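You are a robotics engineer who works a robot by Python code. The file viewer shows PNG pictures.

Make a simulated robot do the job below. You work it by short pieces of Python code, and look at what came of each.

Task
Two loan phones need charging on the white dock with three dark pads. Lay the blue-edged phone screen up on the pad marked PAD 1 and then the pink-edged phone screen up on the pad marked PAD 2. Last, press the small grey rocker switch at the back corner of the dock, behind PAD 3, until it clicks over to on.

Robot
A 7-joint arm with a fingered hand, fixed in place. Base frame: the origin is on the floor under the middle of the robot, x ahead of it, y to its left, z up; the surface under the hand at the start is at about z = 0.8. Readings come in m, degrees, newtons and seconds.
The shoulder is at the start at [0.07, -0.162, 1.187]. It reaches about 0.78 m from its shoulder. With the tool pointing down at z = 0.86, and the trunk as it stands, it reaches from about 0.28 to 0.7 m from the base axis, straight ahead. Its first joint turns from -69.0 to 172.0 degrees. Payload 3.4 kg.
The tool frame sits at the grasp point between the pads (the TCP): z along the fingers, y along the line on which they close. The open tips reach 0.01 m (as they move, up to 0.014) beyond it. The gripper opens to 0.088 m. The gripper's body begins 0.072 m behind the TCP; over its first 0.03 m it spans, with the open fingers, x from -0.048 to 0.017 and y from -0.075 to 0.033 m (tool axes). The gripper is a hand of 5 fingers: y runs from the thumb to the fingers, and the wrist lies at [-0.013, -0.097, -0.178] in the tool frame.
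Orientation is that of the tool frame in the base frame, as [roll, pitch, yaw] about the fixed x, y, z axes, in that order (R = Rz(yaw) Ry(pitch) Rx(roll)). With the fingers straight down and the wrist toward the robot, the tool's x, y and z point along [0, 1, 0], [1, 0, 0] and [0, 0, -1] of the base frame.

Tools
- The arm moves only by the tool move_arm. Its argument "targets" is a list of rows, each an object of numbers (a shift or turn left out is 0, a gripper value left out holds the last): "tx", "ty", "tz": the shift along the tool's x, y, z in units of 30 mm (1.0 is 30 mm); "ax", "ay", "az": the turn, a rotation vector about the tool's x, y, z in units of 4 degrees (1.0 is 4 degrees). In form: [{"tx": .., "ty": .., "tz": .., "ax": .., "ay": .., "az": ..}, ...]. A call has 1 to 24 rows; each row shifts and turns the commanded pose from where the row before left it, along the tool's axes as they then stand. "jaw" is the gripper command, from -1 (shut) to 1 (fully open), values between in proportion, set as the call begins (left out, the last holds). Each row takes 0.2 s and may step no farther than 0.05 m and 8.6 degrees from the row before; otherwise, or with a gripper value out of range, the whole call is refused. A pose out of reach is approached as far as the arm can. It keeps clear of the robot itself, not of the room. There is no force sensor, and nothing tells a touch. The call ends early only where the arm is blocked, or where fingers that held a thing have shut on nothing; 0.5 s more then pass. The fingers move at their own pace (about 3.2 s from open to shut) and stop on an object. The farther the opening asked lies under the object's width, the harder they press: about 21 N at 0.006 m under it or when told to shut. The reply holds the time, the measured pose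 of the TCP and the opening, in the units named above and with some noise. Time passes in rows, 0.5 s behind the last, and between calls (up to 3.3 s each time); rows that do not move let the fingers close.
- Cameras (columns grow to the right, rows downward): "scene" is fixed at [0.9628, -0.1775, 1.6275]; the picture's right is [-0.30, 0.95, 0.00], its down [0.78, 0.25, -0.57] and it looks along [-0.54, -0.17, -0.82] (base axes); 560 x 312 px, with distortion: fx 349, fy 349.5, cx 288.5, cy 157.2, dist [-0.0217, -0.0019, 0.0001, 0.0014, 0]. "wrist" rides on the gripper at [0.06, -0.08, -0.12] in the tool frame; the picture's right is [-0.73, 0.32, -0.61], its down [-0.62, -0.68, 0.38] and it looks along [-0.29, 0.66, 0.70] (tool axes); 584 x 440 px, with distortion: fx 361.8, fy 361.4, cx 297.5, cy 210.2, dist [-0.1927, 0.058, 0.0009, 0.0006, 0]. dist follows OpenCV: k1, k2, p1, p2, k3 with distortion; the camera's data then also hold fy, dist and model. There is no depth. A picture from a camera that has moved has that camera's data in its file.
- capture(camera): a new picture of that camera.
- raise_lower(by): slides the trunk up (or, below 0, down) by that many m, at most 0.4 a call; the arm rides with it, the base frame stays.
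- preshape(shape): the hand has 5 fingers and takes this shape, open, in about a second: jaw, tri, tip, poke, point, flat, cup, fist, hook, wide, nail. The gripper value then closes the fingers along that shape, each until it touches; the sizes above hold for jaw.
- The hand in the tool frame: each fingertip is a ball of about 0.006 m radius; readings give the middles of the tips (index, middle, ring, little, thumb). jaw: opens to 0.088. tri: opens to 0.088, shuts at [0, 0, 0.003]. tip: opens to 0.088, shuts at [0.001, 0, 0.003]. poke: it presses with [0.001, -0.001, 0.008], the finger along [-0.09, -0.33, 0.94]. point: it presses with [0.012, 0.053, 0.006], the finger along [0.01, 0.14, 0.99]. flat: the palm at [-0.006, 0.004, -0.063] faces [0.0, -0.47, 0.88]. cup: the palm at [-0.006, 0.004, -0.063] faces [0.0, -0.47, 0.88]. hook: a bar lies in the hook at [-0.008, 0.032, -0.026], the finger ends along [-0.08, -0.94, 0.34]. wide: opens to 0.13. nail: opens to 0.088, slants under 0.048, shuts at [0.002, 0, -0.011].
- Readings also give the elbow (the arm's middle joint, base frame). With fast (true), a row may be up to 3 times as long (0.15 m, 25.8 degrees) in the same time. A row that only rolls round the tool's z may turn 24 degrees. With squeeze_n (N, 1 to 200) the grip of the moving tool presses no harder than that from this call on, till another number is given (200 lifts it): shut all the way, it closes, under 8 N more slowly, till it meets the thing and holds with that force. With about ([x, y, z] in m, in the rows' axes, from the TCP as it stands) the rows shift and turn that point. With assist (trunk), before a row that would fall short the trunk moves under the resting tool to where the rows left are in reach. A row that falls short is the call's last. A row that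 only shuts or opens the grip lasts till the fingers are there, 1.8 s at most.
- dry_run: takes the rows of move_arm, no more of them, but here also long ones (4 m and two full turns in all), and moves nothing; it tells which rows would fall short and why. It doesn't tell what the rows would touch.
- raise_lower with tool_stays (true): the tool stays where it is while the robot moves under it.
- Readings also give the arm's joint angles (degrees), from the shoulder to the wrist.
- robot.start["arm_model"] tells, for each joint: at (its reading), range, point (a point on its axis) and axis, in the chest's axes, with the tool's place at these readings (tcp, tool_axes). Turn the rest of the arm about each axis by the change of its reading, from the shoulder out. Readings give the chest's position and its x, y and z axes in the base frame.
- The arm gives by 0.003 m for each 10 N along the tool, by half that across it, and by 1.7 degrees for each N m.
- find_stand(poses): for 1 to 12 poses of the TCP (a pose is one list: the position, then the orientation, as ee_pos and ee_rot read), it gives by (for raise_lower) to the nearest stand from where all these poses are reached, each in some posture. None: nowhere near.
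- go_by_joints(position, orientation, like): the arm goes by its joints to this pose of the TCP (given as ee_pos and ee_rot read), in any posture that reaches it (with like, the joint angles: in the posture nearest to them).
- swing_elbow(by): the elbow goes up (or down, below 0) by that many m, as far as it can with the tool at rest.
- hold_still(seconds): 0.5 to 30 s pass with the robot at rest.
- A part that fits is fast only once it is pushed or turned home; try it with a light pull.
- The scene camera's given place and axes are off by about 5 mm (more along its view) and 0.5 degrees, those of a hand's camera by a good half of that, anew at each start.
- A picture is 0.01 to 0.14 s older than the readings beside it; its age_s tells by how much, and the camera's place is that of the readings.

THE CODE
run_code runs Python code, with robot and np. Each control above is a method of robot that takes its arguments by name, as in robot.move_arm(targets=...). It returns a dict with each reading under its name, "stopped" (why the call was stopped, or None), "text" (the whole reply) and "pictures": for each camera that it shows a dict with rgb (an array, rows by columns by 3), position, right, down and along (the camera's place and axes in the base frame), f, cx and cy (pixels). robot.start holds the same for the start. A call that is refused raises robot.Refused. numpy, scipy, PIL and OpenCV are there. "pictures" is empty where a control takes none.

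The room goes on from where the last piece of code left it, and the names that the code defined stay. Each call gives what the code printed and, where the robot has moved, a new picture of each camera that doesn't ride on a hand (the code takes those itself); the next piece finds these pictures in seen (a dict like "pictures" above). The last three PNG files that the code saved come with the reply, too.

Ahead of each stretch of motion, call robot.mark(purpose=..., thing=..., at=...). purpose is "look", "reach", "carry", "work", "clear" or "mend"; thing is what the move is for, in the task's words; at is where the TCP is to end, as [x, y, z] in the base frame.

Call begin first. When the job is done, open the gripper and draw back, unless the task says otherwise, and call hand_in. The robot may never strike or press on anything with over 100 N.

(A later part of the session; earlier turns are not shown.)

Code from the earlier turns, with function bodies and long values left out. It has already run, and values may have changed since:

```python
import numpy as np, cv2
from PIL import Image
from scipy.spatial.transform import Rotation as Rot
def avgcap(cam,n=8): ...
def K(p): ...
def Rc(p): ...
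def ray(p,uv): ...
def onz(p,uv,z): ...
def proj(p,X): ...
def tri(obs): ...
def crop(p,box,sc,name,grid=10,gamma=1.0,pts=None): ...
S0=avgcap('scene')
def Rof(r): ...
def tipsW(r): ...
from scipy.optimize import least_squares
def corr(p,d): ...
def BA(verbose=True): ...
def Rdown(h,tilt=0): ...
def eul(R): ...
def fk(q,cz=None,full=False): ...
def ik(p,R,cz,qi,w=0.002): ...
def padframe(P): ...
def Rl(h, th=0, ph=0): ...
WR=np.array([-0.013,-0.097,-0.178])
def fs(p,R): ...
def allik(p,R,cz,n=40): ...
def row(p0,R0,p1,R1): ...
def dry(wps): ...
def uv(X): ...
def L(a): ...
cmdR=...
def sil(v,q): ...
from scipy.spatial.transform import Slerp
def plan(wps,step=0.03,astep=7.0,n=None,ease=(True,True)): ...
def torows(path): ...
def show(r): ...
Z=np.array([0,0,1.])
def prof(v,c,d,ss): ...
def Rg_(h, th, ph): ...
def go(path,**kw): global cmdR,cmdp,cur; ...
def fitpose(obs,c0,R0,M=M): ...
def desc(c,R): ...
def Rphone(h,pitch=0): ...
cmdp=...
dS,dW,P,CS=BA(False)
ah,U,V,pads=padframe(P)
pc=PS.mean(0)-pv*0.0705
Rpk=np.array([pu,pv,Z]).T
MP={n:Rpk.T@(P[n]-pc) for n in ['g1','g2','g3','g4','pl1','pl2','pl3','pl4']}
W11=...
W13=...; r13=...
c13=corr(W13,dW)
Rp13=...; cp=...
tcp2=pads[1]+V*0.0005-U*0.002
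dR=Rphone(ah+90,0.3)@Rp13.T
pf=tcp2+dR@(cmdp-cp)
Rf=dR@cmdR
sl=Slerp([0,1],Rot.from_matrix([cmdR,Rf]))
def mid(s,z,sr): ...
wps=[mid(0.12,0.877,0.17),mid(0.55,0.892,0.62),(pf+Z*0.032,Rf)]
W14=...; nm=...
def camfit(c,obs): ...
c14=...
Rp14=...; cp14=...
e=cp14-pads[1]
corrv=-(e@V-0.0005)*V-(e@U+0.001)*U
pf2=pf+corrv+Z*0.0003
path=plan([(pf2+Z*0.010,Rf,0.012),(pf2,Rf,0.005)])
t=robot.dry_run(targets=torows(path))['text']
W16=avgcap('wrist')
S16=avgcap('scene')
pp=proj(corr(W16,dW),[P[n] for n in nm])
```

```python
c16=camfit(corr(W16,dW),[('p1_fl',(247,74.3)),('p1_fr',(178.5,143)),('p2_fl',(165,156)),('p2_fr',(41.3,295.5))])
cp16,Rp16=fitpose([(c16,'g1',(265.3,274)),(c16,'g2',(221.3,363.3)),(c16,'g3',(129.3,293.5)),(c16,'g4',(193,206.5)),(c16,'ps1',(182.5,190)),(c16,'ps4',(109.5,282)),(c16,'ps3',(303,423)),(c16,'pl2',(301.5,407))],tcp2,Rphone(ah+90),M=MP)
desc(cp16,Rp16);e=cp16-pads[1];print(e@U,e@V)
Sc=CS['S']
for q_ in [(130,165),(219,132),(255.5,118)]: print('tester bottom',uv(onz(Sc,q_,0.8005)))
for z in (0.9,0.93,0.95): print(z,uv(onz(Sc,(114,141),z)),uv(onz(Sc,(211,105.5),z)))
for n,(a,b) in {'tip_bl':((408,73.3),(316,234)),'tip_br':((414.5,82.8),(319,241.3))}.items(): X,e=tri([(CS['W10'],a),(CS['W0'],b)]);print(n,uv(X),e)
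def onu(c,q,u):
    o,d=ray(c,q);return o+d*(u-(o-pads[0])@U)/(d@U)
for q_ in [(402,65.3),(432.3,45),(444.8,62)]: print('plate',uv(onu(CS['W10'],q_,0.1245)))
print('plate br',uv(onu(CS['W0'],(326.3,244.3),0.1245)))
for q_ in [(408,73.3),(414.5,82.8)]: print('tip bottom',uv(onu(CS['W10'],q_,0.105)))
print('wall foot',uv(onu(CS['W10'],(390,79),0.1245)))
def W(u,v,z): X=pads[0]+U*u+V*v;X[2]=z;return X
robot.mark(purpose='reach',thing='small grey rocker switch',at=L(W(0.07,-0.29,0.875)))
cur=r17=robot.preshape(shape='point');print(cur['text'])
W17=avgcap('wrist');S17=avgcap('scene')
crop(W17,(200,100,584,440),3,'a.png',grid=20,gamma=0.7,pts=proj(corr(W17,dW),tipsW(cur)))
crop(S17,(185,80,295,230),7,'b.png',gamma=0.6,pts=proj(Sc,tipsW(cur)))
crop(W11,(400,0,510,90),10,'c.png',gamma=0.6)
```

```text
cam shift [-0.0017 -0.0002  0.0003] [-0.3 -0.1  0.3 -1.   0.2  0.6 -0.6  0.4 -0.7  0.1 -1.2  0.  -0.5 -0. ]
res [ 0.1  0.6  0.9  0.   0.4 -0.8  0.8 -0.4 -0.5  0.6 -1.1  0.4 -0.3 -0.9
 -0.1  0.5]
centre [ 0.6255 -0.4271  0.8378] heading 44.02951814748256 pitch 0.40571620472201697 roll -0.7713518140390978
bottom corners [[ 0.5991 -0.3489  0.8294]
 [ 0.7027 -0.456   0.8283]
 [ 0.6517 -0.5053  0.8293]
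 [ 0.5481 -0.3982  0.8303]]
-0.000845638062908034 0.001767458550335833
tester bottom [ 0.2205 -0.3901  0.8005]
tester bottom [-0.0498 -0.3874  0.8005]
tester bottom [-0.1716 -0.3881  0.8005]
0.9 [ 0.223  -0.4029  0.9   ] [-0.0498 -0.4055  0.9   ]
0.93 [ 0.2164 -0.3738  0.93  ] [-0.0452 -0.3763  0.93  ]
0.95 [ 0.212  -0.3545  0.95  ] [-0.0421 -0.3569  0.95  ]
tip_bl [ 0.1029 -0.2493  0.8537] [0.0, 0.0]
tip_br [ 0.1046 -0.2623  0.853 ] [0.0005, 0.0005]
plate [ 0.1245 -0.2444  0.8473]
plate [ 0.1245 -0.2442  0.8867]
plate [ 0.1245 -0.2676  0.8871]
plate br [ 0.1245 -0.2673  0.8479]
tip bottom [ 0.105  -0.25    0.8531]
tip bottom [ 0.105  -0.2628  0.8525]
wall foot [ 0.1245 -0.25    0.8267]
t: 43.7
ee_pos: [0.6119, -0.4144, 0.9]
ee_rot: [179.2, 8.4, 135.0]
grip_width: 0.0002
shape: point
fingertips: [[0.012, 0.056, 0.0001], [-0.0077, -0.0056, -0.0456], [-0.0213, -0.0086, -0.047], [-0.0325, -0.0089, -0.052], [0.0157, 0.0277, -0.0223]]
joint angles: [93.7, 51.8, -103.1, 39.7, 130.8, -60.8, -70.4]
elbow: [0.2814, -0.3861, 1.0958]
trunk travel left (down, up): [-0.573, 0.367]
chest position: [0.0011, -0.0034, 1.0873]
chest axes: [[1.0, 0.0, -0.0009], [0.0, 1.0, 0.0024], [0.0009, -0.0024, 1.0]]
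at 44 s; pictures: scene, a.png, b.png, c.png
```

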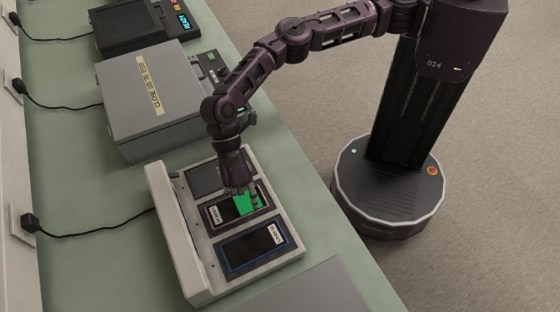

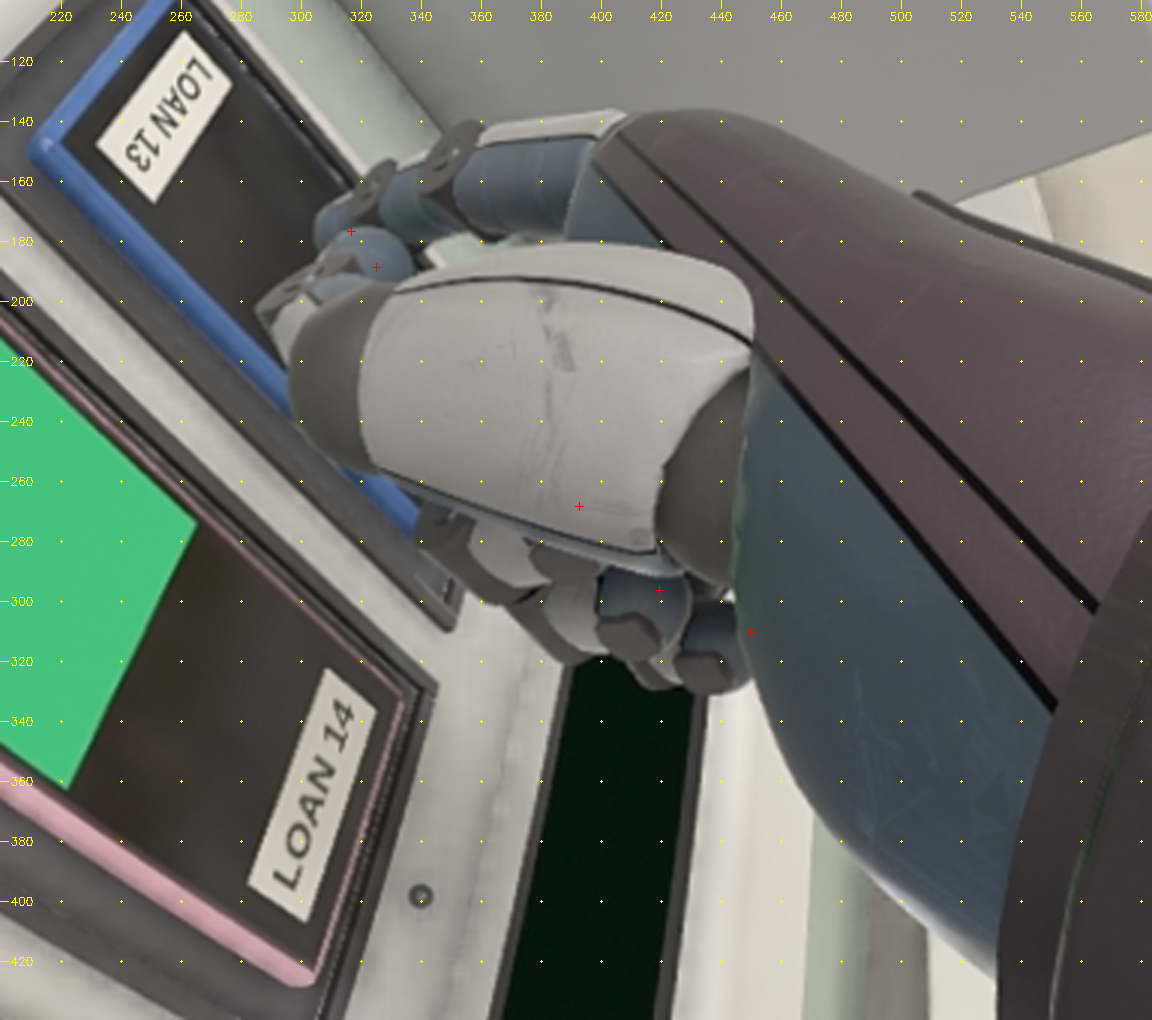

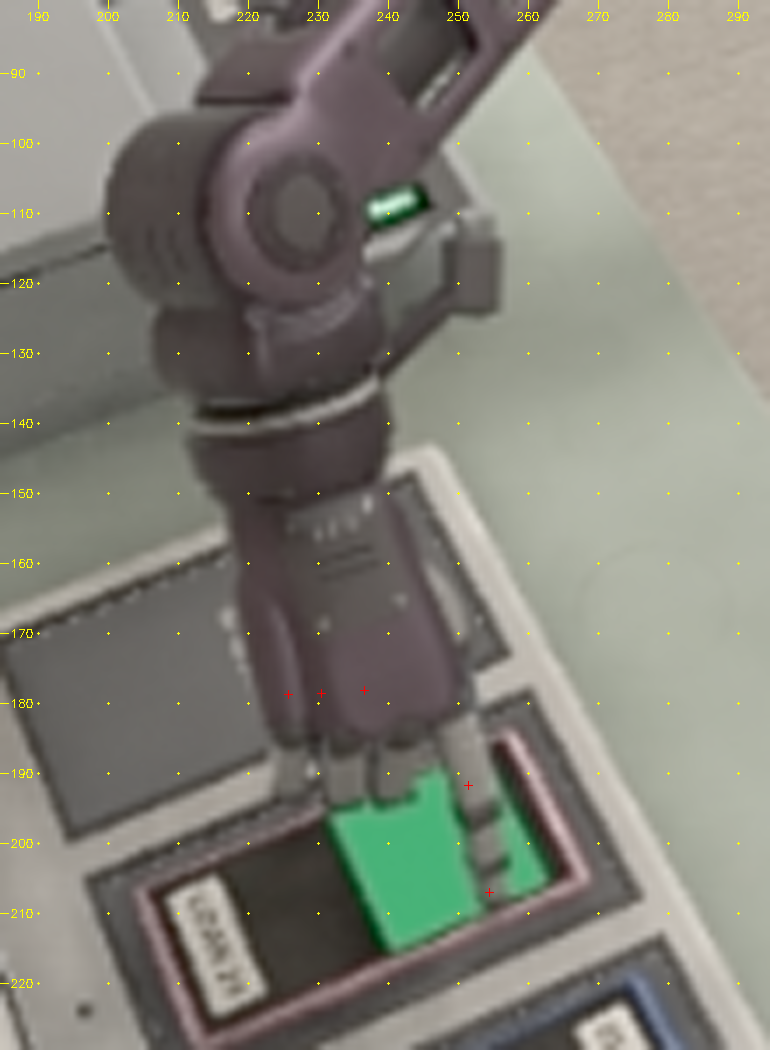

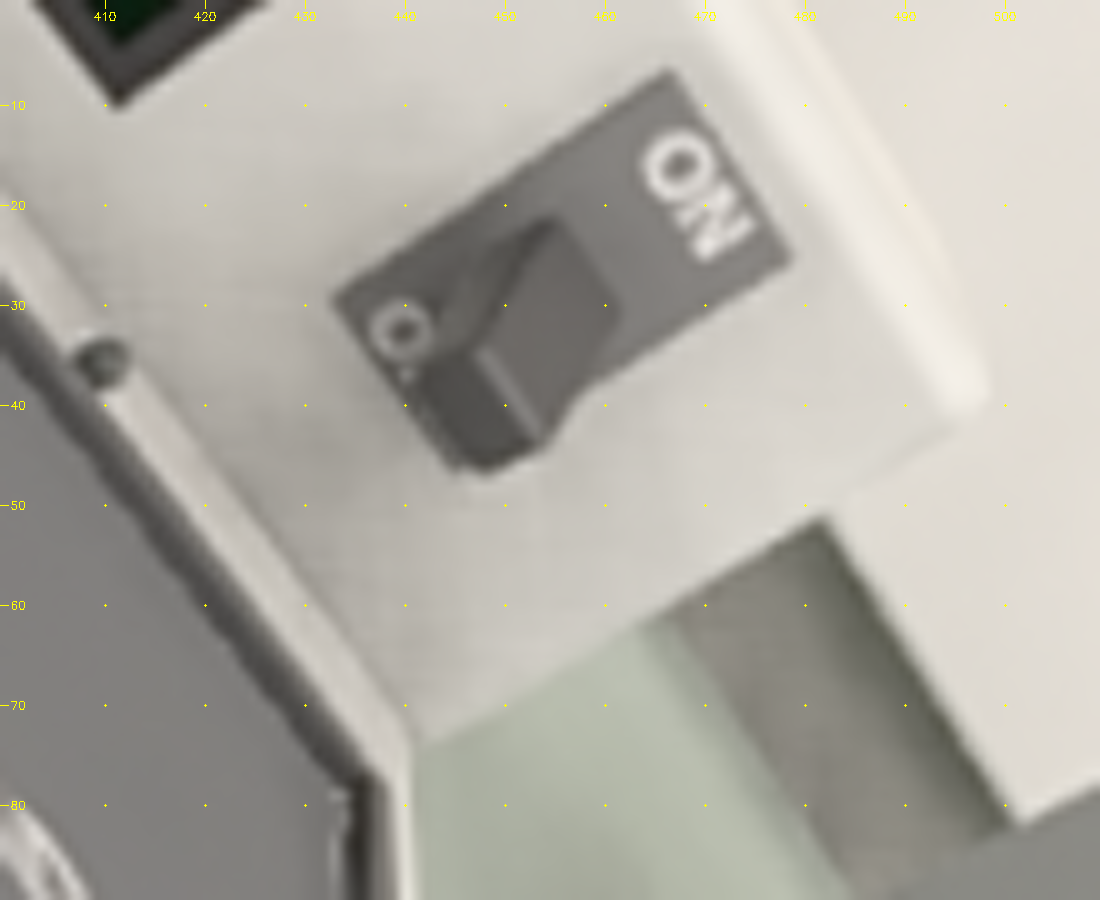

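```python
TIP=np.array([0.012,0.0555,0.0003])
SPH={'tip':(TIP,.006),'pip':([.012,.05,-.03],.008),'mcp':([.01,.028,-.065],.012),'th':([.0157,.0277,-.0223],.007),'thip':([.014,.008,-.02],.009),'thm':([.01,-.018,-.04],.013),'thb':([.002,-.03,-.09],.02),
'kn2':([-.008,.02,-.02],.011),'kn4':([-.038,.018,-.03],.011),'cam':([.064,-.09,-.13],.025),'w1':([-.013,-.06,-.13],.04),'w2':(WR,.052)}
BOX={'dock':([-.105,-.298,.8],[.17,.066,.832]),'wall':([.1245,-.298,.8],[.17,.066,.896]),'tester':([-.05,-.7,.8],[.222,-.388,.918]),'panel':([-.172,-.7,.8],[-.05,-.388,.85]),'pink':([-.076,-.151,.8],[.076,-.076,.839])}
def clear(p,R):
    out={}
    for b,(lo,hi) in BOX.items():
        ds={n:np.linalg.norm(np.maximum(0,np.maximum(np.array(lo)-uv(p+R@c),uv(p+R@c)-hi)))-r_ for n,(c,r_) in SPH.items() if n!='tip'}
        n=min(ds,key=ds.get);out[b]=(n,round(float(ds[n]),3))
    return out
def Rsw(yaw,zp,yp):
    a=np.radians(ah+yaw);zp=np.radians(zp)
    z=np.array([np.cos(a)*np.cos(zp),np.sin(a)*np.cos(zp),-np.sin(zp)]);l=np.array([-np.sin(a),np.cos(a),0]);dn=np.cross(l,z)
    y=l*np.cos(np.radians(yp))+dn*np.sin(np.radians(yp));return np.array([np.cross(y,z),y,z]).T
for yaw,zp,yp in [(-20,20,18),(-25,20,18),(-30,20,18),(-25,25,12),(-25,15,25),(-30,25,12)]:
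    R=Rsw(yaw,zp,yp);p=W(0.109,-0.256,0.843)-R@TIP
    q=np.array(cur['joint angles'])
    for p_,R_ in plan([(p,R)]): q,e,a=ik(p_,R_,1.0875,q,w=0.02)
    print(yaw,zp,yp,np.round(q),round(e,4),clear(p,R),'cam',uv(p+R@[.06,-.08,-.12]));print('  ',dry([(p-U*0.035+Z*0.005,R),(p,R),(p+Z*0.025,R)])['text'].split('\n')[0])
```

```text
-20 20 18 [  79.   72. -102.   60.   40.  -12.  -28.] 0.0 {'dock': ('pip', 0.015), 'wall': ('kn4', 0.022), 'tester': ('cam', 0.006), 'panel': ('cam', 0.019), 'pink': ('pip', 0.094)} cam [-0.0476 -0.3519  0.8806]
   every row is in reach
-25 20 18 [  82.   72. -106.   63.   28.  -19.  -12.] 0.0 {'dock': ('pip', 0.015), 'wall': ('kn4', 0.023), 'tester': ('cam', 0.023), 'panel': ('cam', 0.031), 'pink': ('pip', 0.091)} cam [-0.0554 -0.3379  0.8806]
   every row is in reach
-30 20 18 [  86.   71. -111.   65.   23.  -25.   -3.] 0.0 {'dock': ('pip', 0.015), 'wall': ('kn4', 0.024), 'tester': ('cam', 0.04), 'panel': ('cam', 0.044), 'pink': ('pip', 0.089)} cam [-0.0619 -0.3233  0.8806]
   every row is in reach
-25 25 12 [  80.   72. -103.   62.   31.  -16.   -9.] 0.0 {'dock': ('th', 0.016), 'wall': ('kn4', 0.021), 'tester': ('cam', 0.026), 'panel': ('cam', 0.03), 'pink': ('pip', 0.092)} cam [-0.0572 -0.3357  0.8768]
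   every row is in reach
-25 15 25 [  86.   71. -111.   64.   26.  -22.  -17.] 0.0 {'dock': ('pip', 0.013), 'wall': ('kn2', 0.025), 'tester': ('cam', 0.022), 'panel': ('cam', 0.035), 'pink': ('pip', 0.091)} cam [-0.0536 -0.3381  0.8874]
   every row is in reach
-30 25 12 [  84.   71. -109.   64.   25.  -23.    2.] 0.0 {'dock': ('th', 0.016), 'wall': ('kn4', 0.023), 'tester': ('cam', 0.043), 'panel': ('cam', 0.044), 'pink': ('pip', 0.09)} cam [-0.0636 -0.3209  0.8768]
   every row is in reach
at 44 s; pictures: scene
```

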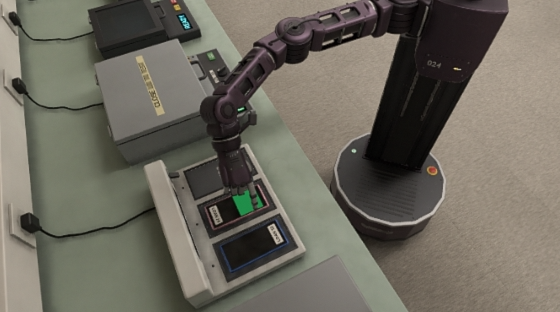

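```python
Rs=Rsw(-30,20,20)
def tcp_for(u,v,z): return W(u,v,z)-Rs@TIP
ppre=tcp_for(0.083,-0.2555,0.847)
sl=Slerp([0,1],Rot.from_matrix([cmdR,Rs]))
m=cmdp*0.3+ppre*0.7;m[2]=0.895
path=plan([(m,sl(0.8).as_matrix(),0.03),(ppre,Rs,0.016)],astep=7.5)
q=np.array(cur['joint angles']);ok=True
for p_,R_ in path:
    q,e,a=ik(p_,R_,1.0875,q,w=0.02);c=clear(p_,R_);print(np.round(q),uv(p_+R_@TIP),c);ok&=min(v[1] for v in c.values())>0.012
t=robot.dry_run(targets=torows(path))['text'];print(len(path),t,ok)
if ok and t.startswith('every'):
    robot.mark(purpose='reach',thing='small grey rocker switch',at=L(tcp_for(0.109,-0.256,0.843)))
    r18=go(path);W18=avgcap('wrist');S18=avgcap('scene');print(uv(tipsW(r18)[0]))
    nm=['sw_tip_l','sw_tip_r','sw_base_l','sw_base_r','wall_tr','led3','led2','led1','p3_bl','p3_br','p2_br','p2_bl','p1_br','p1_bl']
    pp=proj(corr(W18,dW),[P[n] for n in nm]+[tipsW(r18)[0]])
    for n,q in zip(nm+['tip'],pp): print(n,q)
    crop(W18,(0,0,584,440),2,'a.png',grid=20,gamma=0.7,pts=pp)
    crop(S18,(150,130,230,210),12,'b.png',gamma=0.6,pts=proj(Sc,tipsW(r18)[[0,4]]))
```

```text
[  94.   53. -104.   41.  129.  -59.  -70.] [-0.0277 -0.0674  0.8965] {'dock': ('thip', 0.076), 'wall': ('kn4', 0.105), 'tester': ('w2', 0.181), 'panel': ('cam', 0.217), 'pink': ('thip', 0.069)}
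[  97.   57. -107.   49.  123.  -53.  -67.] [-0.0184 -0.0843  0.8929] {'dock': ('thip', 0.073), 'wall': ('kn4', 0.101), 'tester': ('cam', 0.174), 'panel': ('cam', 0.207), 'pink': ('thip', 0.066)}
[  99.   61. -110.   56.  115.  -48.  -62.] [-0.0067 -0.1048  0.8884] {'dock': ('thip', 0.07), 'wall': ('kn4', 0.096), 'tester': ('cam', 0.163), 'panel': ('cam', 0.193), 'pink': ('thip', 0.063)}
[ 102.   64. -114.   63.  105.  -43.  -57.] [ 0.0049 -0.1246  0.884 ] {'dock': ('thip', 0.067), 'wall': ('kn4', 0.092), 'tester': ('cam', 0.151), 'panel': ('cam', 0.179), 'pink': ('th', 0.06)}
[ 104.   66. -117.   68.   93.  -39.  -49.] [ 0.0164 -0.1438  0.8798] {'dock': ('th', 0.062), 'wall': ('kn4', 0.088), 'tester': ('cam', 0.138), 'panel': ('cam', 0.164), 'pink': ('th', 0.057)}
[ 105.   69. -119.   72.   79.  -36.  -40.] [ 0.0279 -0.1623  0.8759] {'dock': ('th', 0.057), 'wall': ('kn4', 0.084), 'tester': ('cam', 0.126), 'panel': ('cam', 0.148), 'pink': ('pip', 0.052)}
[ 104.   70. -120.   76.   64.  -35.  -30.] [ 0.0392 -0.1802  0.8722] {'dock': ('th', 0.052), 'wall': ('kn4', 0.08), 'tester': ('cam', 0.114), 'panel': ('cam', 0.131), 'pink': ('pip', 0.051)}
[ 102.   72. -119.   78.   50.  -35.  -21.] [ 0.0502 -0.1972  0.8689] {'dock': ('pip', 0.047), 'wall': ('kn4', 0.076), 'tester': ('cam', 0.103), 'panel': ('cam', 0.113), 'pink': ('pip', 0.054)}
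[ 101.   73. -119.   78.   44.  -34.  -18.] [ 0.0586 -0.2125  0.8657] {'dock': ('pip', 0.042), 'wall': ('kn4', 0.07), 'tester': ('cam', 0.089), 'panel': ('cam', 0.098), 'pink': ('pip', 0.061)}
[  99.   74. -119.   77.   38.  -33.  -14.] [ 0.0667 -0.227   0.8607] {'dock': ('pip', 0.036), 'wall': ('kn4', 0.063), 'tester': ('cam', 0.076), 'panel': ('cam', 0.083), 'pink': ('pip', 0.069)}
[  96.   74. -118.   76.   31.  -32.  -10.] [ 0.0744 -0.2405  0.8547] {'dock': ('pip', 0.029), 'wall': ('kn4', 0.056), 'tester': ('cam', 0.065), 'panel': ('cam', 0.067), 'pink': ('pip', 0.078)}
[  94.   74. -117.   76.   26.  -31.   -6.] [ 0.0802 -0.2506  0.8496] {'dock': ('pip', 0.022), 'wall': ('kn4', 0.051), 'tester': ('cam', 0.057), 'panel': ('cam', 0.054), 'pink': ('pip', 0.085)}
[  93.   74. -117.   75.   23.  -31.   -3.] [ 0.083  -0.2555  0.847 ] {'dock': ('pip', 0.019), 'wall': ('kn4', 0.049), 'tester': ('cam', 0.053), 'panel': ('cam', 0.048), 'pink': ('pip', 0.089)}
13 every row is in reach
fingertips at the last pose, as now bent (base frame): [[0.584, -0.585, 0.848], [0.527, -0.571, 0.901], [0.529, -0.573, 0.914], [0.533, -0.572, 0.925], [0.552, -0.575, 0.861]] True
{'stopped': None, 't': 46.7, 'ee_pos': [0.5396, -0.6084, 0.8742], 'ee_rot': [-137.1, 62.0, 151.2], 'grip_width': 0.0002, 'joint angles': [94.7, 74.9, -119.0, 76.7, 22.4, -32.1, -2.7], 'chest position': [0.0007, -0.0038, 1.0869]}
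tips [[0.0117, 0.0529, -0.0005], [-0.0079, -0.0057, -0.0488], [-0.0206, -0.0079, -0.0518], [-0.031, -0.0078, -0.0561], [0.0153, 0.0259, -0.0229]]
err [-0.0005  0.0004 -0.0013] [0.0305 0.1336 0.1296]
[[ 0.5812 -0.5867  0.8471]
 [ 0.5262 -0.5679  0.8998]
 [ 0.5506 -0.575   0.8603]]
[ 0.081  -0.2574  0.8471]
sw_tip_l [333.2079 199.6225]
sw_tip_r [322.0417 214.5728]
sw_base_l [343.0586 222.9367]
sw_base_r [330.8798 237.9555]
wall_tr [345.8583 263.5257]
led3 [314.8911 148.5662]
led2 [416.4196  50.9297]
led1 [482.455  -11.4409]
p3_bl [369.8733  86.9001]
p3_br [256.3295 196.2793]
p2_br [384.7523  72.7192]
p2_bl [456.8342   5.6496]
p1_br [465.2345  -1.8045]
p1_bl [514.3205 -47.2434]
tip [311.7411 178.8475]
at 47 s; pictures: scene, a.png, b.png
```

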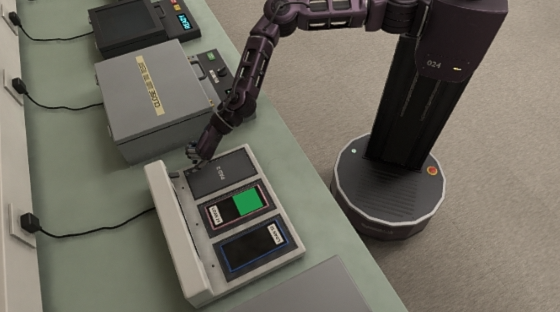

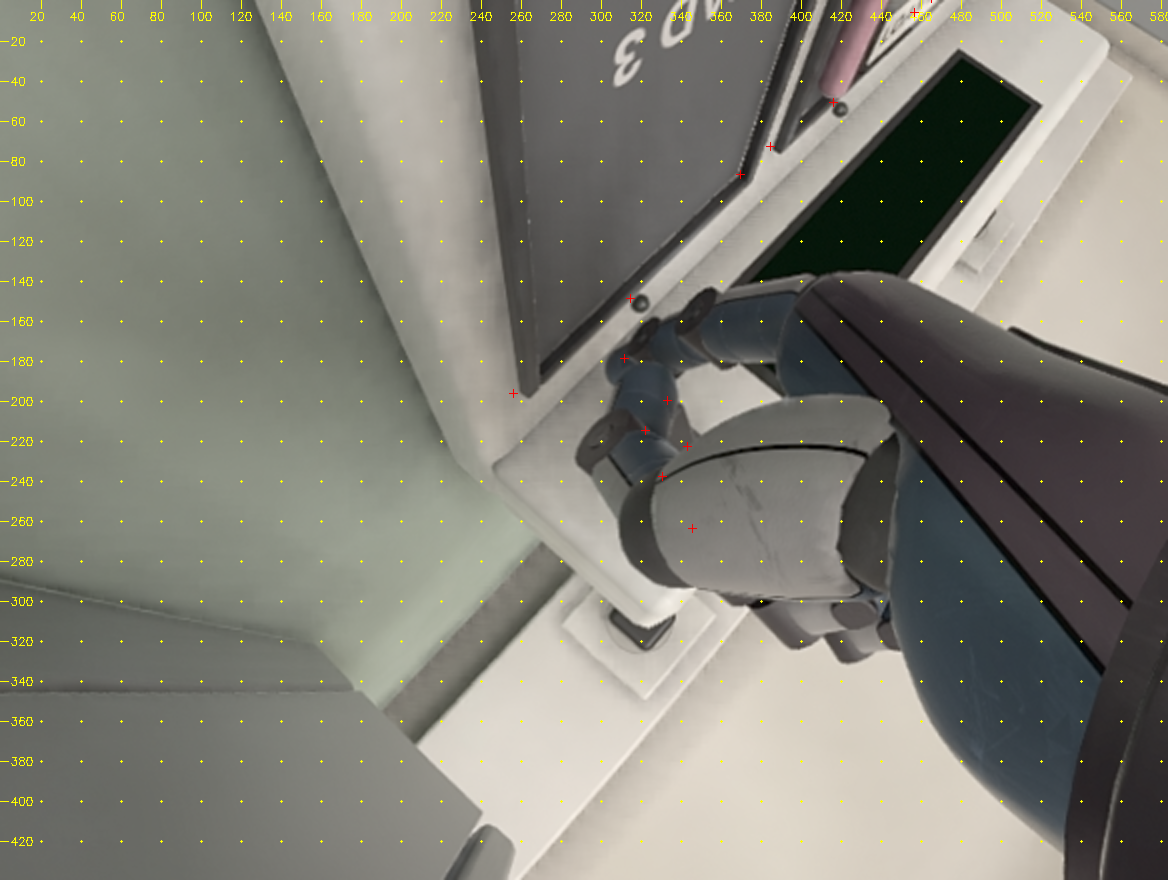

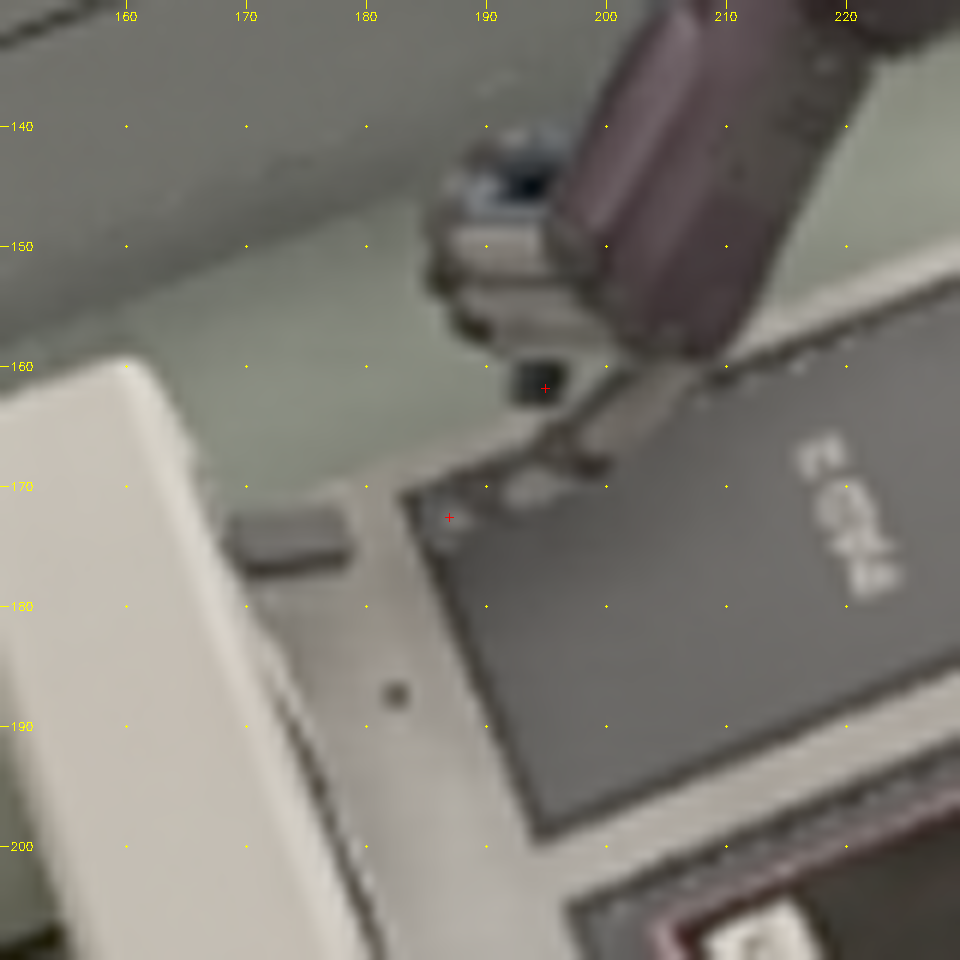

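```python
c0=corr(W18,dW)
c18=camfit(c0,[('led3',(319.5,151)),('led2',(419.3,53.8)),('p3_bl',(375,89)),('p2_br',(389.3,76)),('p3_br',(262,198))])
print(Rof(r18).T@(W18['position']-r18['ee_pos']))
tipc=Rc(c0).T@(tipsW(r18)[0]-c0['position']);print(np.linalg.norm(tipc))
o,d=ray(c18,(313.3,180.5));print('tip by wrist cam',uv(o+d*np.linalg.norm(tipc)))
print('tip tri',[uv(x) if i==0 else x for i,x in enumerate(tri([(c18,(313.3,180.5)),(Sc,(186.7,172.7))]))])
pp=proj(c18,[P[n] for n in nm]+[W(0.1245,-0.2444,0.8473),W(0.1245,-0.2442,0.8867),W(0.104,-0.25,0.8533)]);print(pp)
crop(W18,(245,130,385,260),8,'a.png',gamma=0.55,pts=pp)
```

```text
cam shift [-0.0015 -0.0002 -0.0022] [-0.  -0.2  0.7 -0.5 -0.8  0.4 -0.4 -0.8 -0.3  0.5 -2.  -0.7 -0.6  0.6
 -0.7 -0.4]
[ 0.0571 -0.0808 -0.1195]
0.18316057753109477
tip by wrist cam [ 0.0803 -0.2587  0.8456]
tip tri [array([ 0.0815, -0.2584,  0.8455]), [0.0002, 0.0002]]
[[337.9282 201.8045]
 [326.9089 216.7262]
 [347.4032 224.9251]
 [335.3366 239.9035]
 [350.2417 265.3906]
 [319.4636 150.7945]
 [420.0376  53.2993]
 [485.42    -9.1299]
 [374.2002  89.3806]
 [261.6642 198.4973]
 [388.928   75.2189]
 [460.2246   8.1312]
 [468.5285   0.6591]
 [517.1515 -44.8665]
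 [324.2605 196.6956]
 [373.1679 236.906 ]
 [329.949  196.2829]]
at 47 s; pictures: a.png
```

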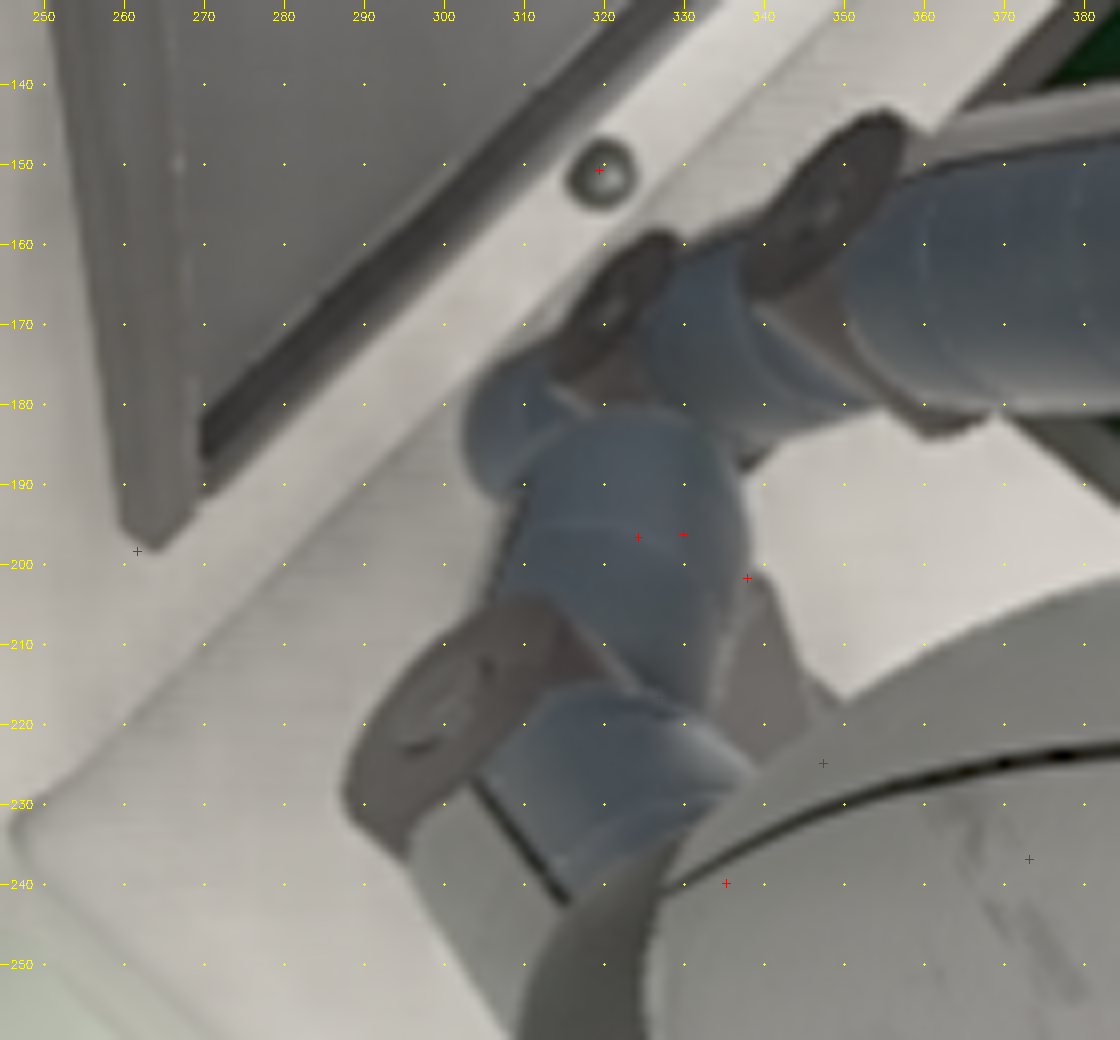

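```python
off18=cmdp-W(0.081,-0.2586,0.8455)
def ball(u,v,z): return (W(u,v,z)+off18,Rs)
path=[ball(*x) for x in [(0.087,-0.258,0.8445),(0.097,-0.2572,0.8432),(0.1055,-0.2565,0.843),(0.1085,-0.2563,0.8445),(0.1088,-0.2563,0.848),(0.108,-0.2563,0.852),(0.1073,-0.2563,0.856),(0.107,-0.2563,0.860),(0.107,-0.2563,0.8635),(0.1072,-0.2563,0.8665)]]
t=robot.dry_run(targets=torows(path))['text'];print(t,clear(*path[4]),clear(*path[-1]))
if t.startswith('every'):
    robot.mark(purpose='work',thing='small grey rocker switch',at=L(path[-1][0]))
    r19=go(path);W19=avgcap('wrist');S19=avgcap('scene');print(uv(tipsW(r19)[0]))
    pp=proj(corr(W19,dW),[P[n] for n in nm]+[tipsW(r19)[0]])
    crop(W19,(200,0,584,320),3,'a.png',grid=20,gamma=0.7,pts=pp)
    crop(S19,(150,130,230,230),10,'b.png',gamma=0.6,pts=proj(Sc,tipsW(r19)[[0,4]]))
```

```text
every row is in reach
fingertips at the last pose, as now bent (base frame): [[0.602, -0.604, 0.87], [0.546, -0.586, 0.923], [0.549, -0.586, 0.936], [0.552, -0.584, 0.946], [0.571, -0.592, 0.883]] {'dock': ('pip', 0.022), 'wall': ('kn2', 0.023), 'tester': ('cam', 0.041), 'panel': ('cam', 0.052), 'pink': ('pip', 0.088)} {'dock': ('pip', 0.04), 'wall': ('kn2', 0.026), 'tester': ('cam', 0.041), 'panel': ('cam', 0.064), 'pink': ('pip', 0.094)}
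{'stopped': None, 't': 49.0, 'ee_pos': [0.5585, -0.6259, 0.8961], 'ee_rot': [-136.7, 61.7, 151.8], 'grip_width': 0.0002, 'joint angles': [97.6, 71.1, -120.7, 68.3, 32.1, -27.9, -11.5], 'chest position': [0.0004, -0.0024, 1.0876]}
tips [[0.013, 0.0533, 0.0007], [-0.0079, -0.0057, -0.0488], [-0.0206, -0.0079, -0.0518], [-0.031, -0.0078, -0.0561], [0.0153, 0.0259, -0.0229]]
err [-0.0017 -0.0002 -0.0004] [-0.099   0.1592 -0.2819]
[[ 0.5999 -0.6046  0.8671]
 [ 0.5451 -0.5854  0.9217]
 [ 0.5693 -0.5925  0.8821]]
[ 0.1069 -0.2568  0.8671]
at 49 s; pictures: scene, a.png, b.png
```

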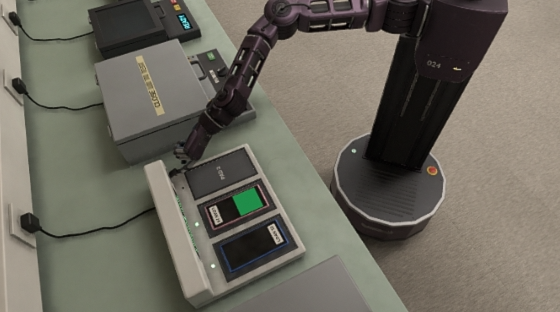

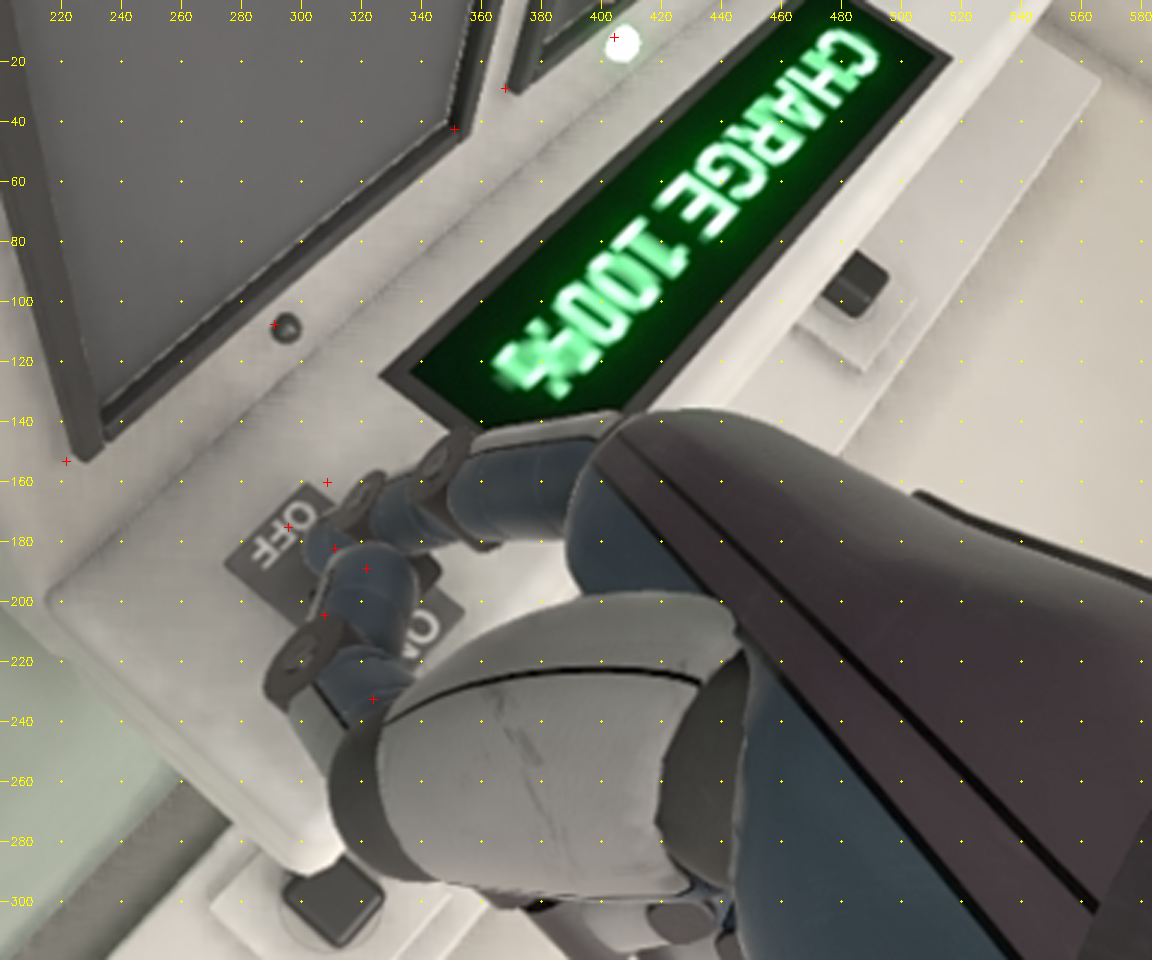

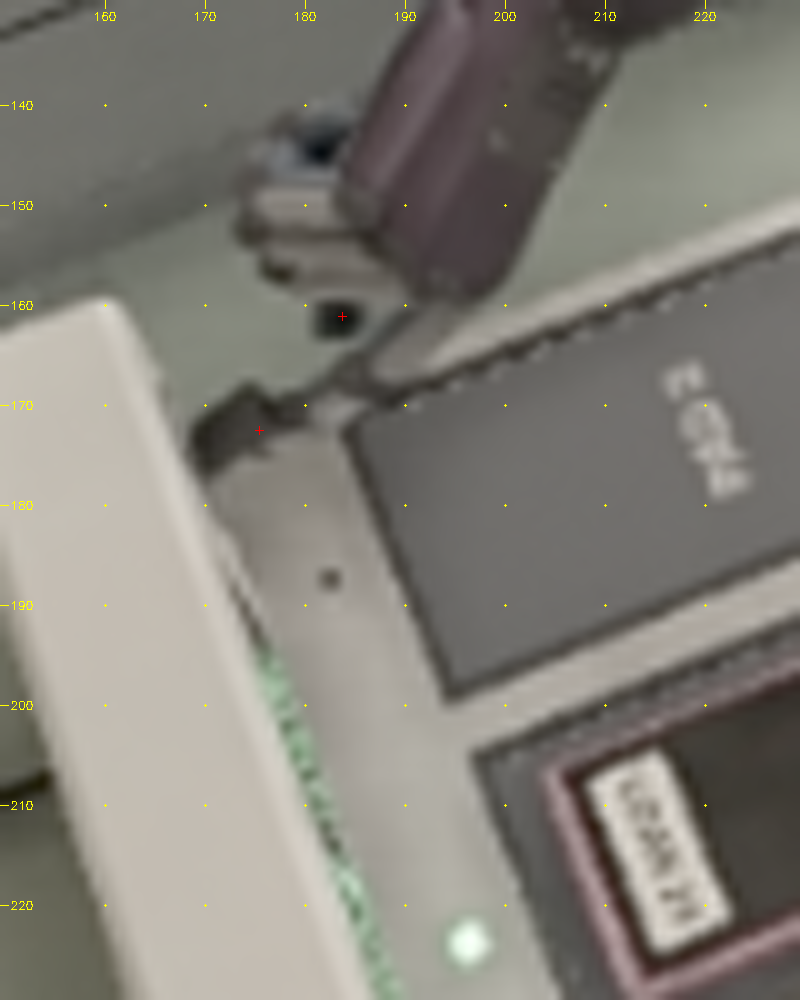

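```python
pend=ball(0.02,-0.24,0.97)[0];Rend=Rsw(-30,30,20)
path=plan([ball(0.088,-0.2563,0.864)+(0.012,),ball(0.055,-0.252,0.895)+(0.03,),(pend,Rend,0.035)])
for p_,R_ in path: print(uv(p_-off18),clear(p_,R_))
t=robot.dry_run(targets=torows(path))['text'];print(t)
if t.startswith('every'):
    robot.mark(purpose='clear',thing='small grey rocker switch',at=L(pend))
    r20=go(path)
    cur=robot.preshape(shape='jaw');print(cur['text'])
    W20=avgcap('wrist');S20=avgcap('scene')
    crop(W20,(0,0,584,440),2,'a.png',grid=40,gamma=0.8)
    crop(S20,(135,135,315,312),6,'b.png',gamma=0.8,grid=20)
    a=S0['rgb'];b=S20['rgb']*np.median(a/np.maximum(S20['rgb'],1))
    Image.fromarray(np.clip(np.abs(a-b)*3,0,255).astype(np.uint8)).resize((1120,624)).save('c.png')
```

```text
[ 0.1044 -0.2567  0.8652] {'dock': ('pip', 0.039), 'wall': ('kn2', 0.028), 'tester': ('cam', 0.042), 'panel': ('cam', 0.063), 'pink': ('pip', 0.093)}
[ 0.0964 -0.2567  0.8641] {'dock': ('pip', 0.038), 'wall': ('kn2', 0.036), 'tester': ('cam', 0.046), 'panel': ('cam', 0.062), 'pink': ('pip', 0.093)}
[ 0.0828 -0.256   0.8658] {'dock': ('pip', 0.039), 'wall': ('kn2', 0.05), 'tester': ('cam', 0.054), 'panel': ('cam', 0.063), 'pink': ('pip', 0.093)}
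[ 0.0626 -0.2535  0.8852] {'dock': ('pip', 0.059), 'wall': ('kn2', 0.074), 'tester': ('cam', 0.07), 'panel': ('cam', 0.08), 'pink': ('pip', 0.1)}
[ 0.0465 -0.2498  0.9077] {'dock': ('pip', 0.083), 'wall': ('kn2', 0.098), 'tester': ('thm', 0.088), 'panel': ('cam', 0.104), 'pink': ('pip', 0.112)}
[ 0.033  -0.2458  0.9335] {'dock': ('pip', 0.111), 'wall': ('pip', 0.122), 'tester': ('thm', 0.103), 'panel': ('cam', 0.135), 'pink': ('pip', 0.131)}
[ 0.0238 -0.2421  0.9572] {'dock': ('pip', 0.137), 'wall': ('pip', 0.143), 'tester': ('thm', 0.121), 'panel': ('cam', 0.164), 'pink': ('pip', 0.15)}
[ 0.02 -0.24  0.97] {'dock': ('pip', 0.15), 'wall': ('pip', 0.154), 'tester': ('thm', 0.131), 'panel': ('cam', 0.179), 'pink': ('pip', 0.161)}
every row is in reach
fingertips at the last pose, as now bent (base frame): [[0.55, -0.526, 0.974], [0.498, -0.517, 1.033], [0.501, -0.52, 1.046], [0.505, -0.52, 1.056], [0.521, -0.517, 0.992]]
{'stopped': None, 't': 51.4, 'ee_pos': [0.5092, -0.5507, 1.0003], 'ee_rot': [-149.2, 54.4, 141.2], 'grip_width': 0.0807, 'joint angles': [114.0, 83.3, -108.4, 94.6, 52.2, -56.8, -32.5], 'chest position': [-0.0001, -0.0021, 1.0876]}
tips [[0.0112, 0.0525, 0.0009], [-0.0079, -0.0057, -0.0488], [-0.0206, -0.0079, -0.0518], [-0.031, -0.0078, -0.0561], [0.0153, 0.0259, -0.0229]]
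err [-0.0011  0.0017  0.0003] [-0.1127 -0.0398 -0.2013]
[[ 0.5496 -0.5259  0.9751]
 [ 0.497  -0.5151  1.0328]
 [ 0.5195 -0.5154  0.9916]]
t: 52.3
ee_pos: [0.5092, -0.5508, 1.0]
ee_rot: [-149.2, 54.4, 141.2]
grip_width: 0.0789
shape: jaw
fingertips: [[0.0046, 0.0498, 0.0022], [-0.0089, 0.0472, 0.004], [-0.0236, 0.0454, 0.0024], [-0.0359, 0.0388, -0.0127], [0.0018, -0.0473, 0.0021]]
joint angles: [114.0, 83.3, -108.4, 94.6, 52.1, -56.8, -32.5]
elbow: [0.132, -0.4665, 1.1061]
trunk travel left (down, up): [-0.573, 0.367]
chest position: [-0.0001, -0.0021, 1.0876]
chest axes: [[1.0, 0.0, -0.0003], [0.0, 1.0, 0.0026], [0.0003, -0.0026, 1.0]]
at 53 s; pictures: scene, a.png, b.png, c.png
```

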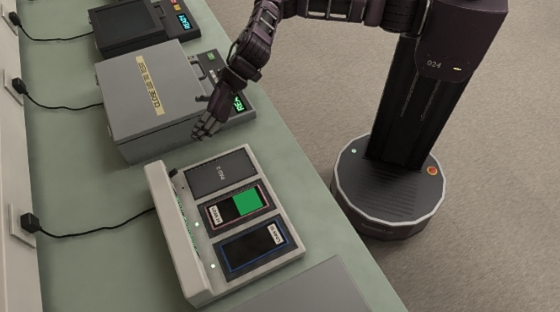

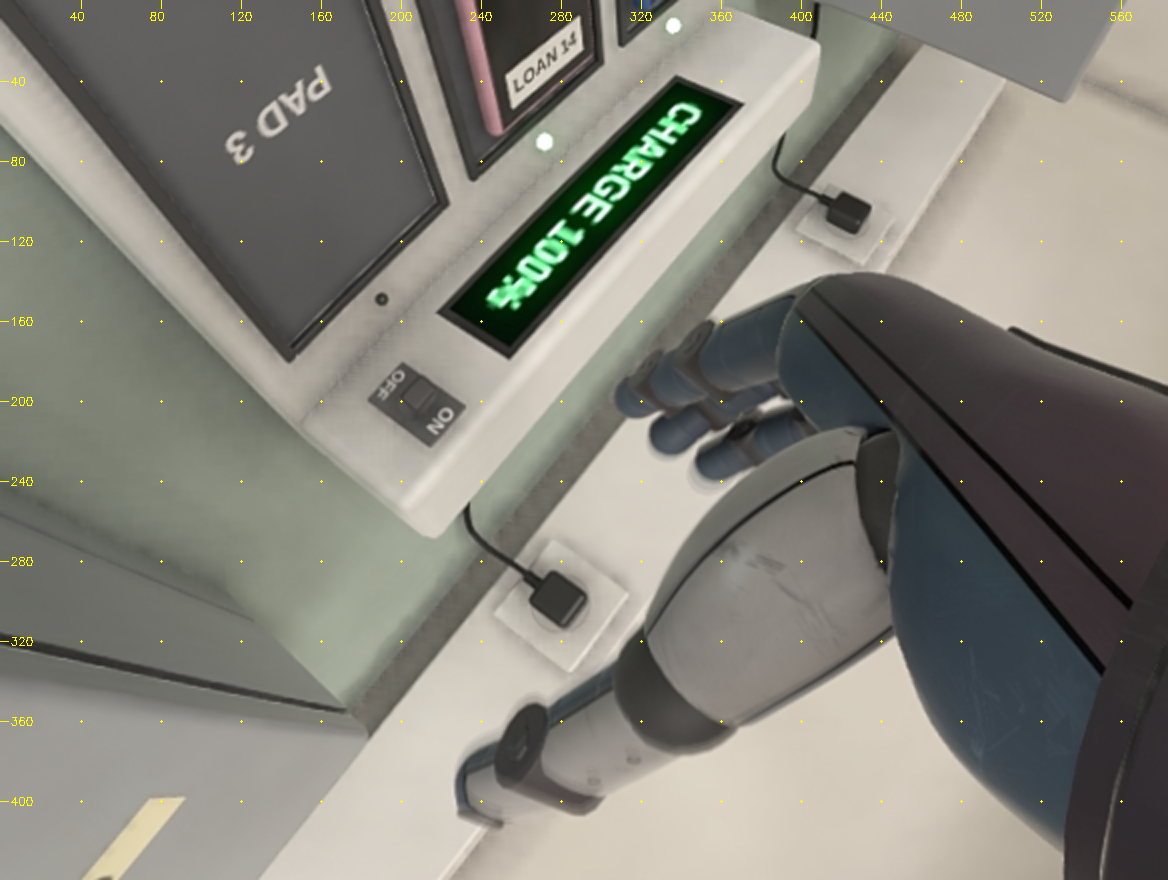

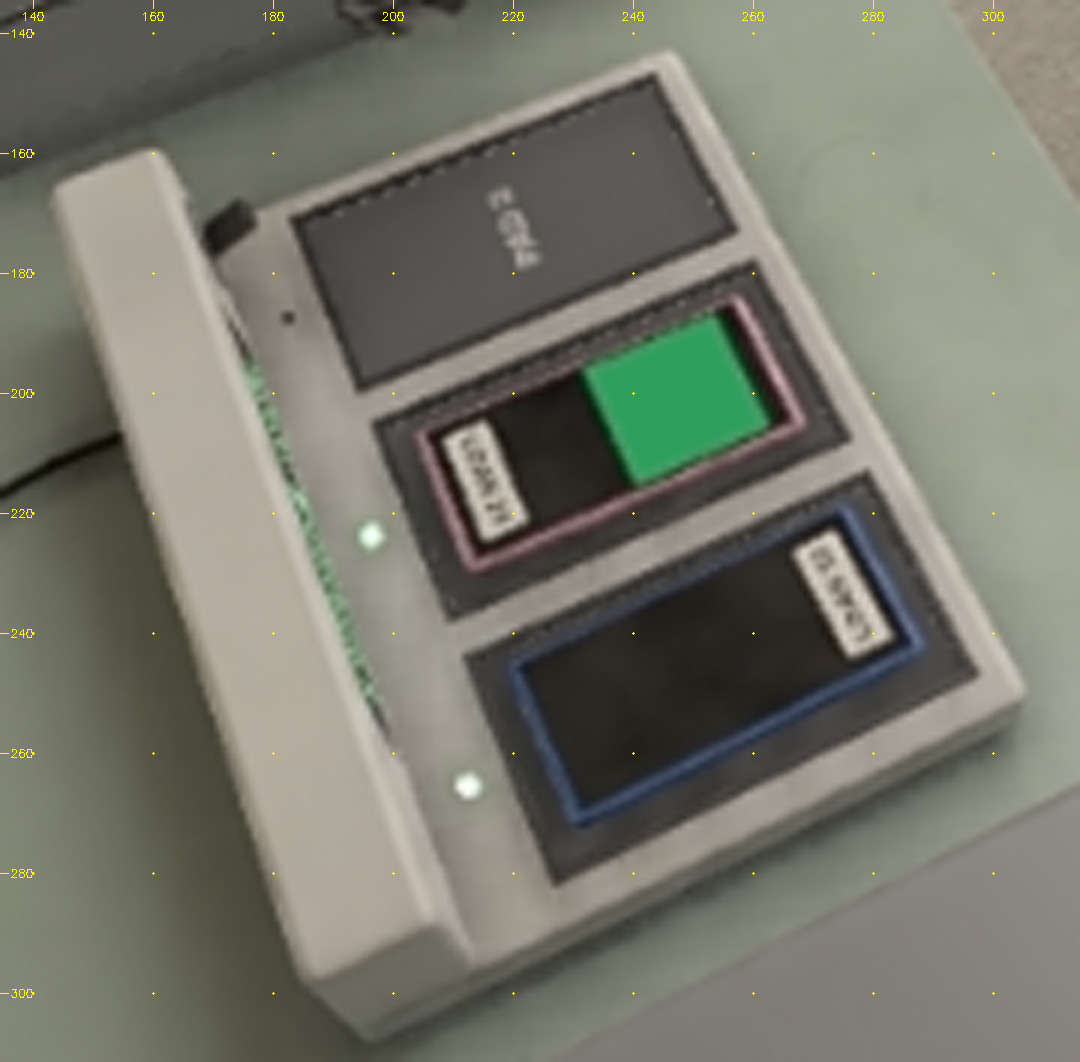

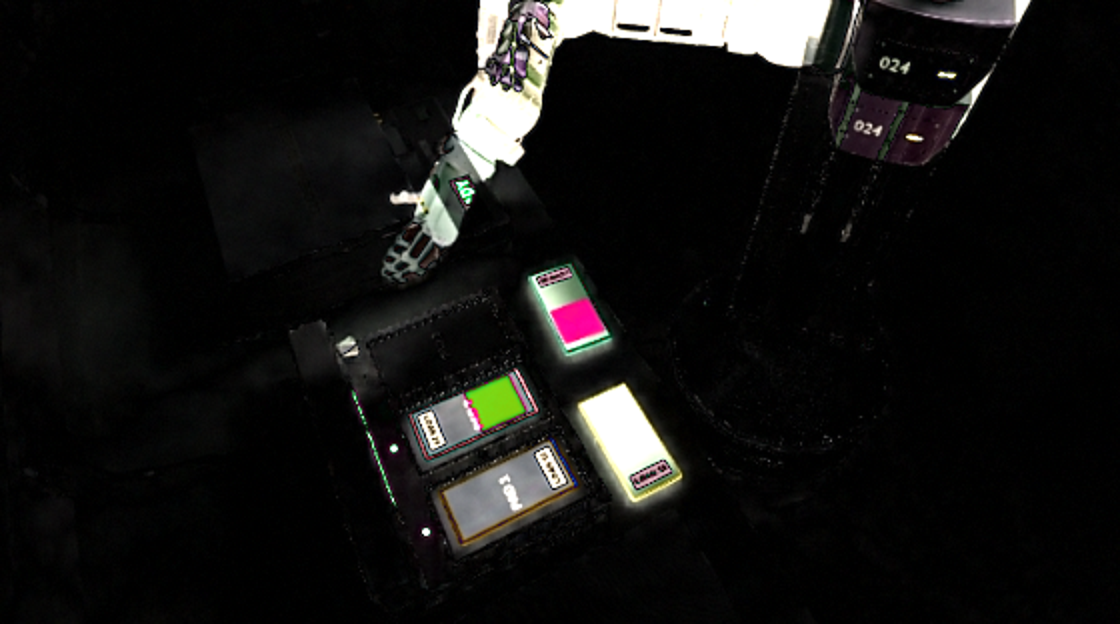

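Request:
hand_in()

```text
Handed in.
```

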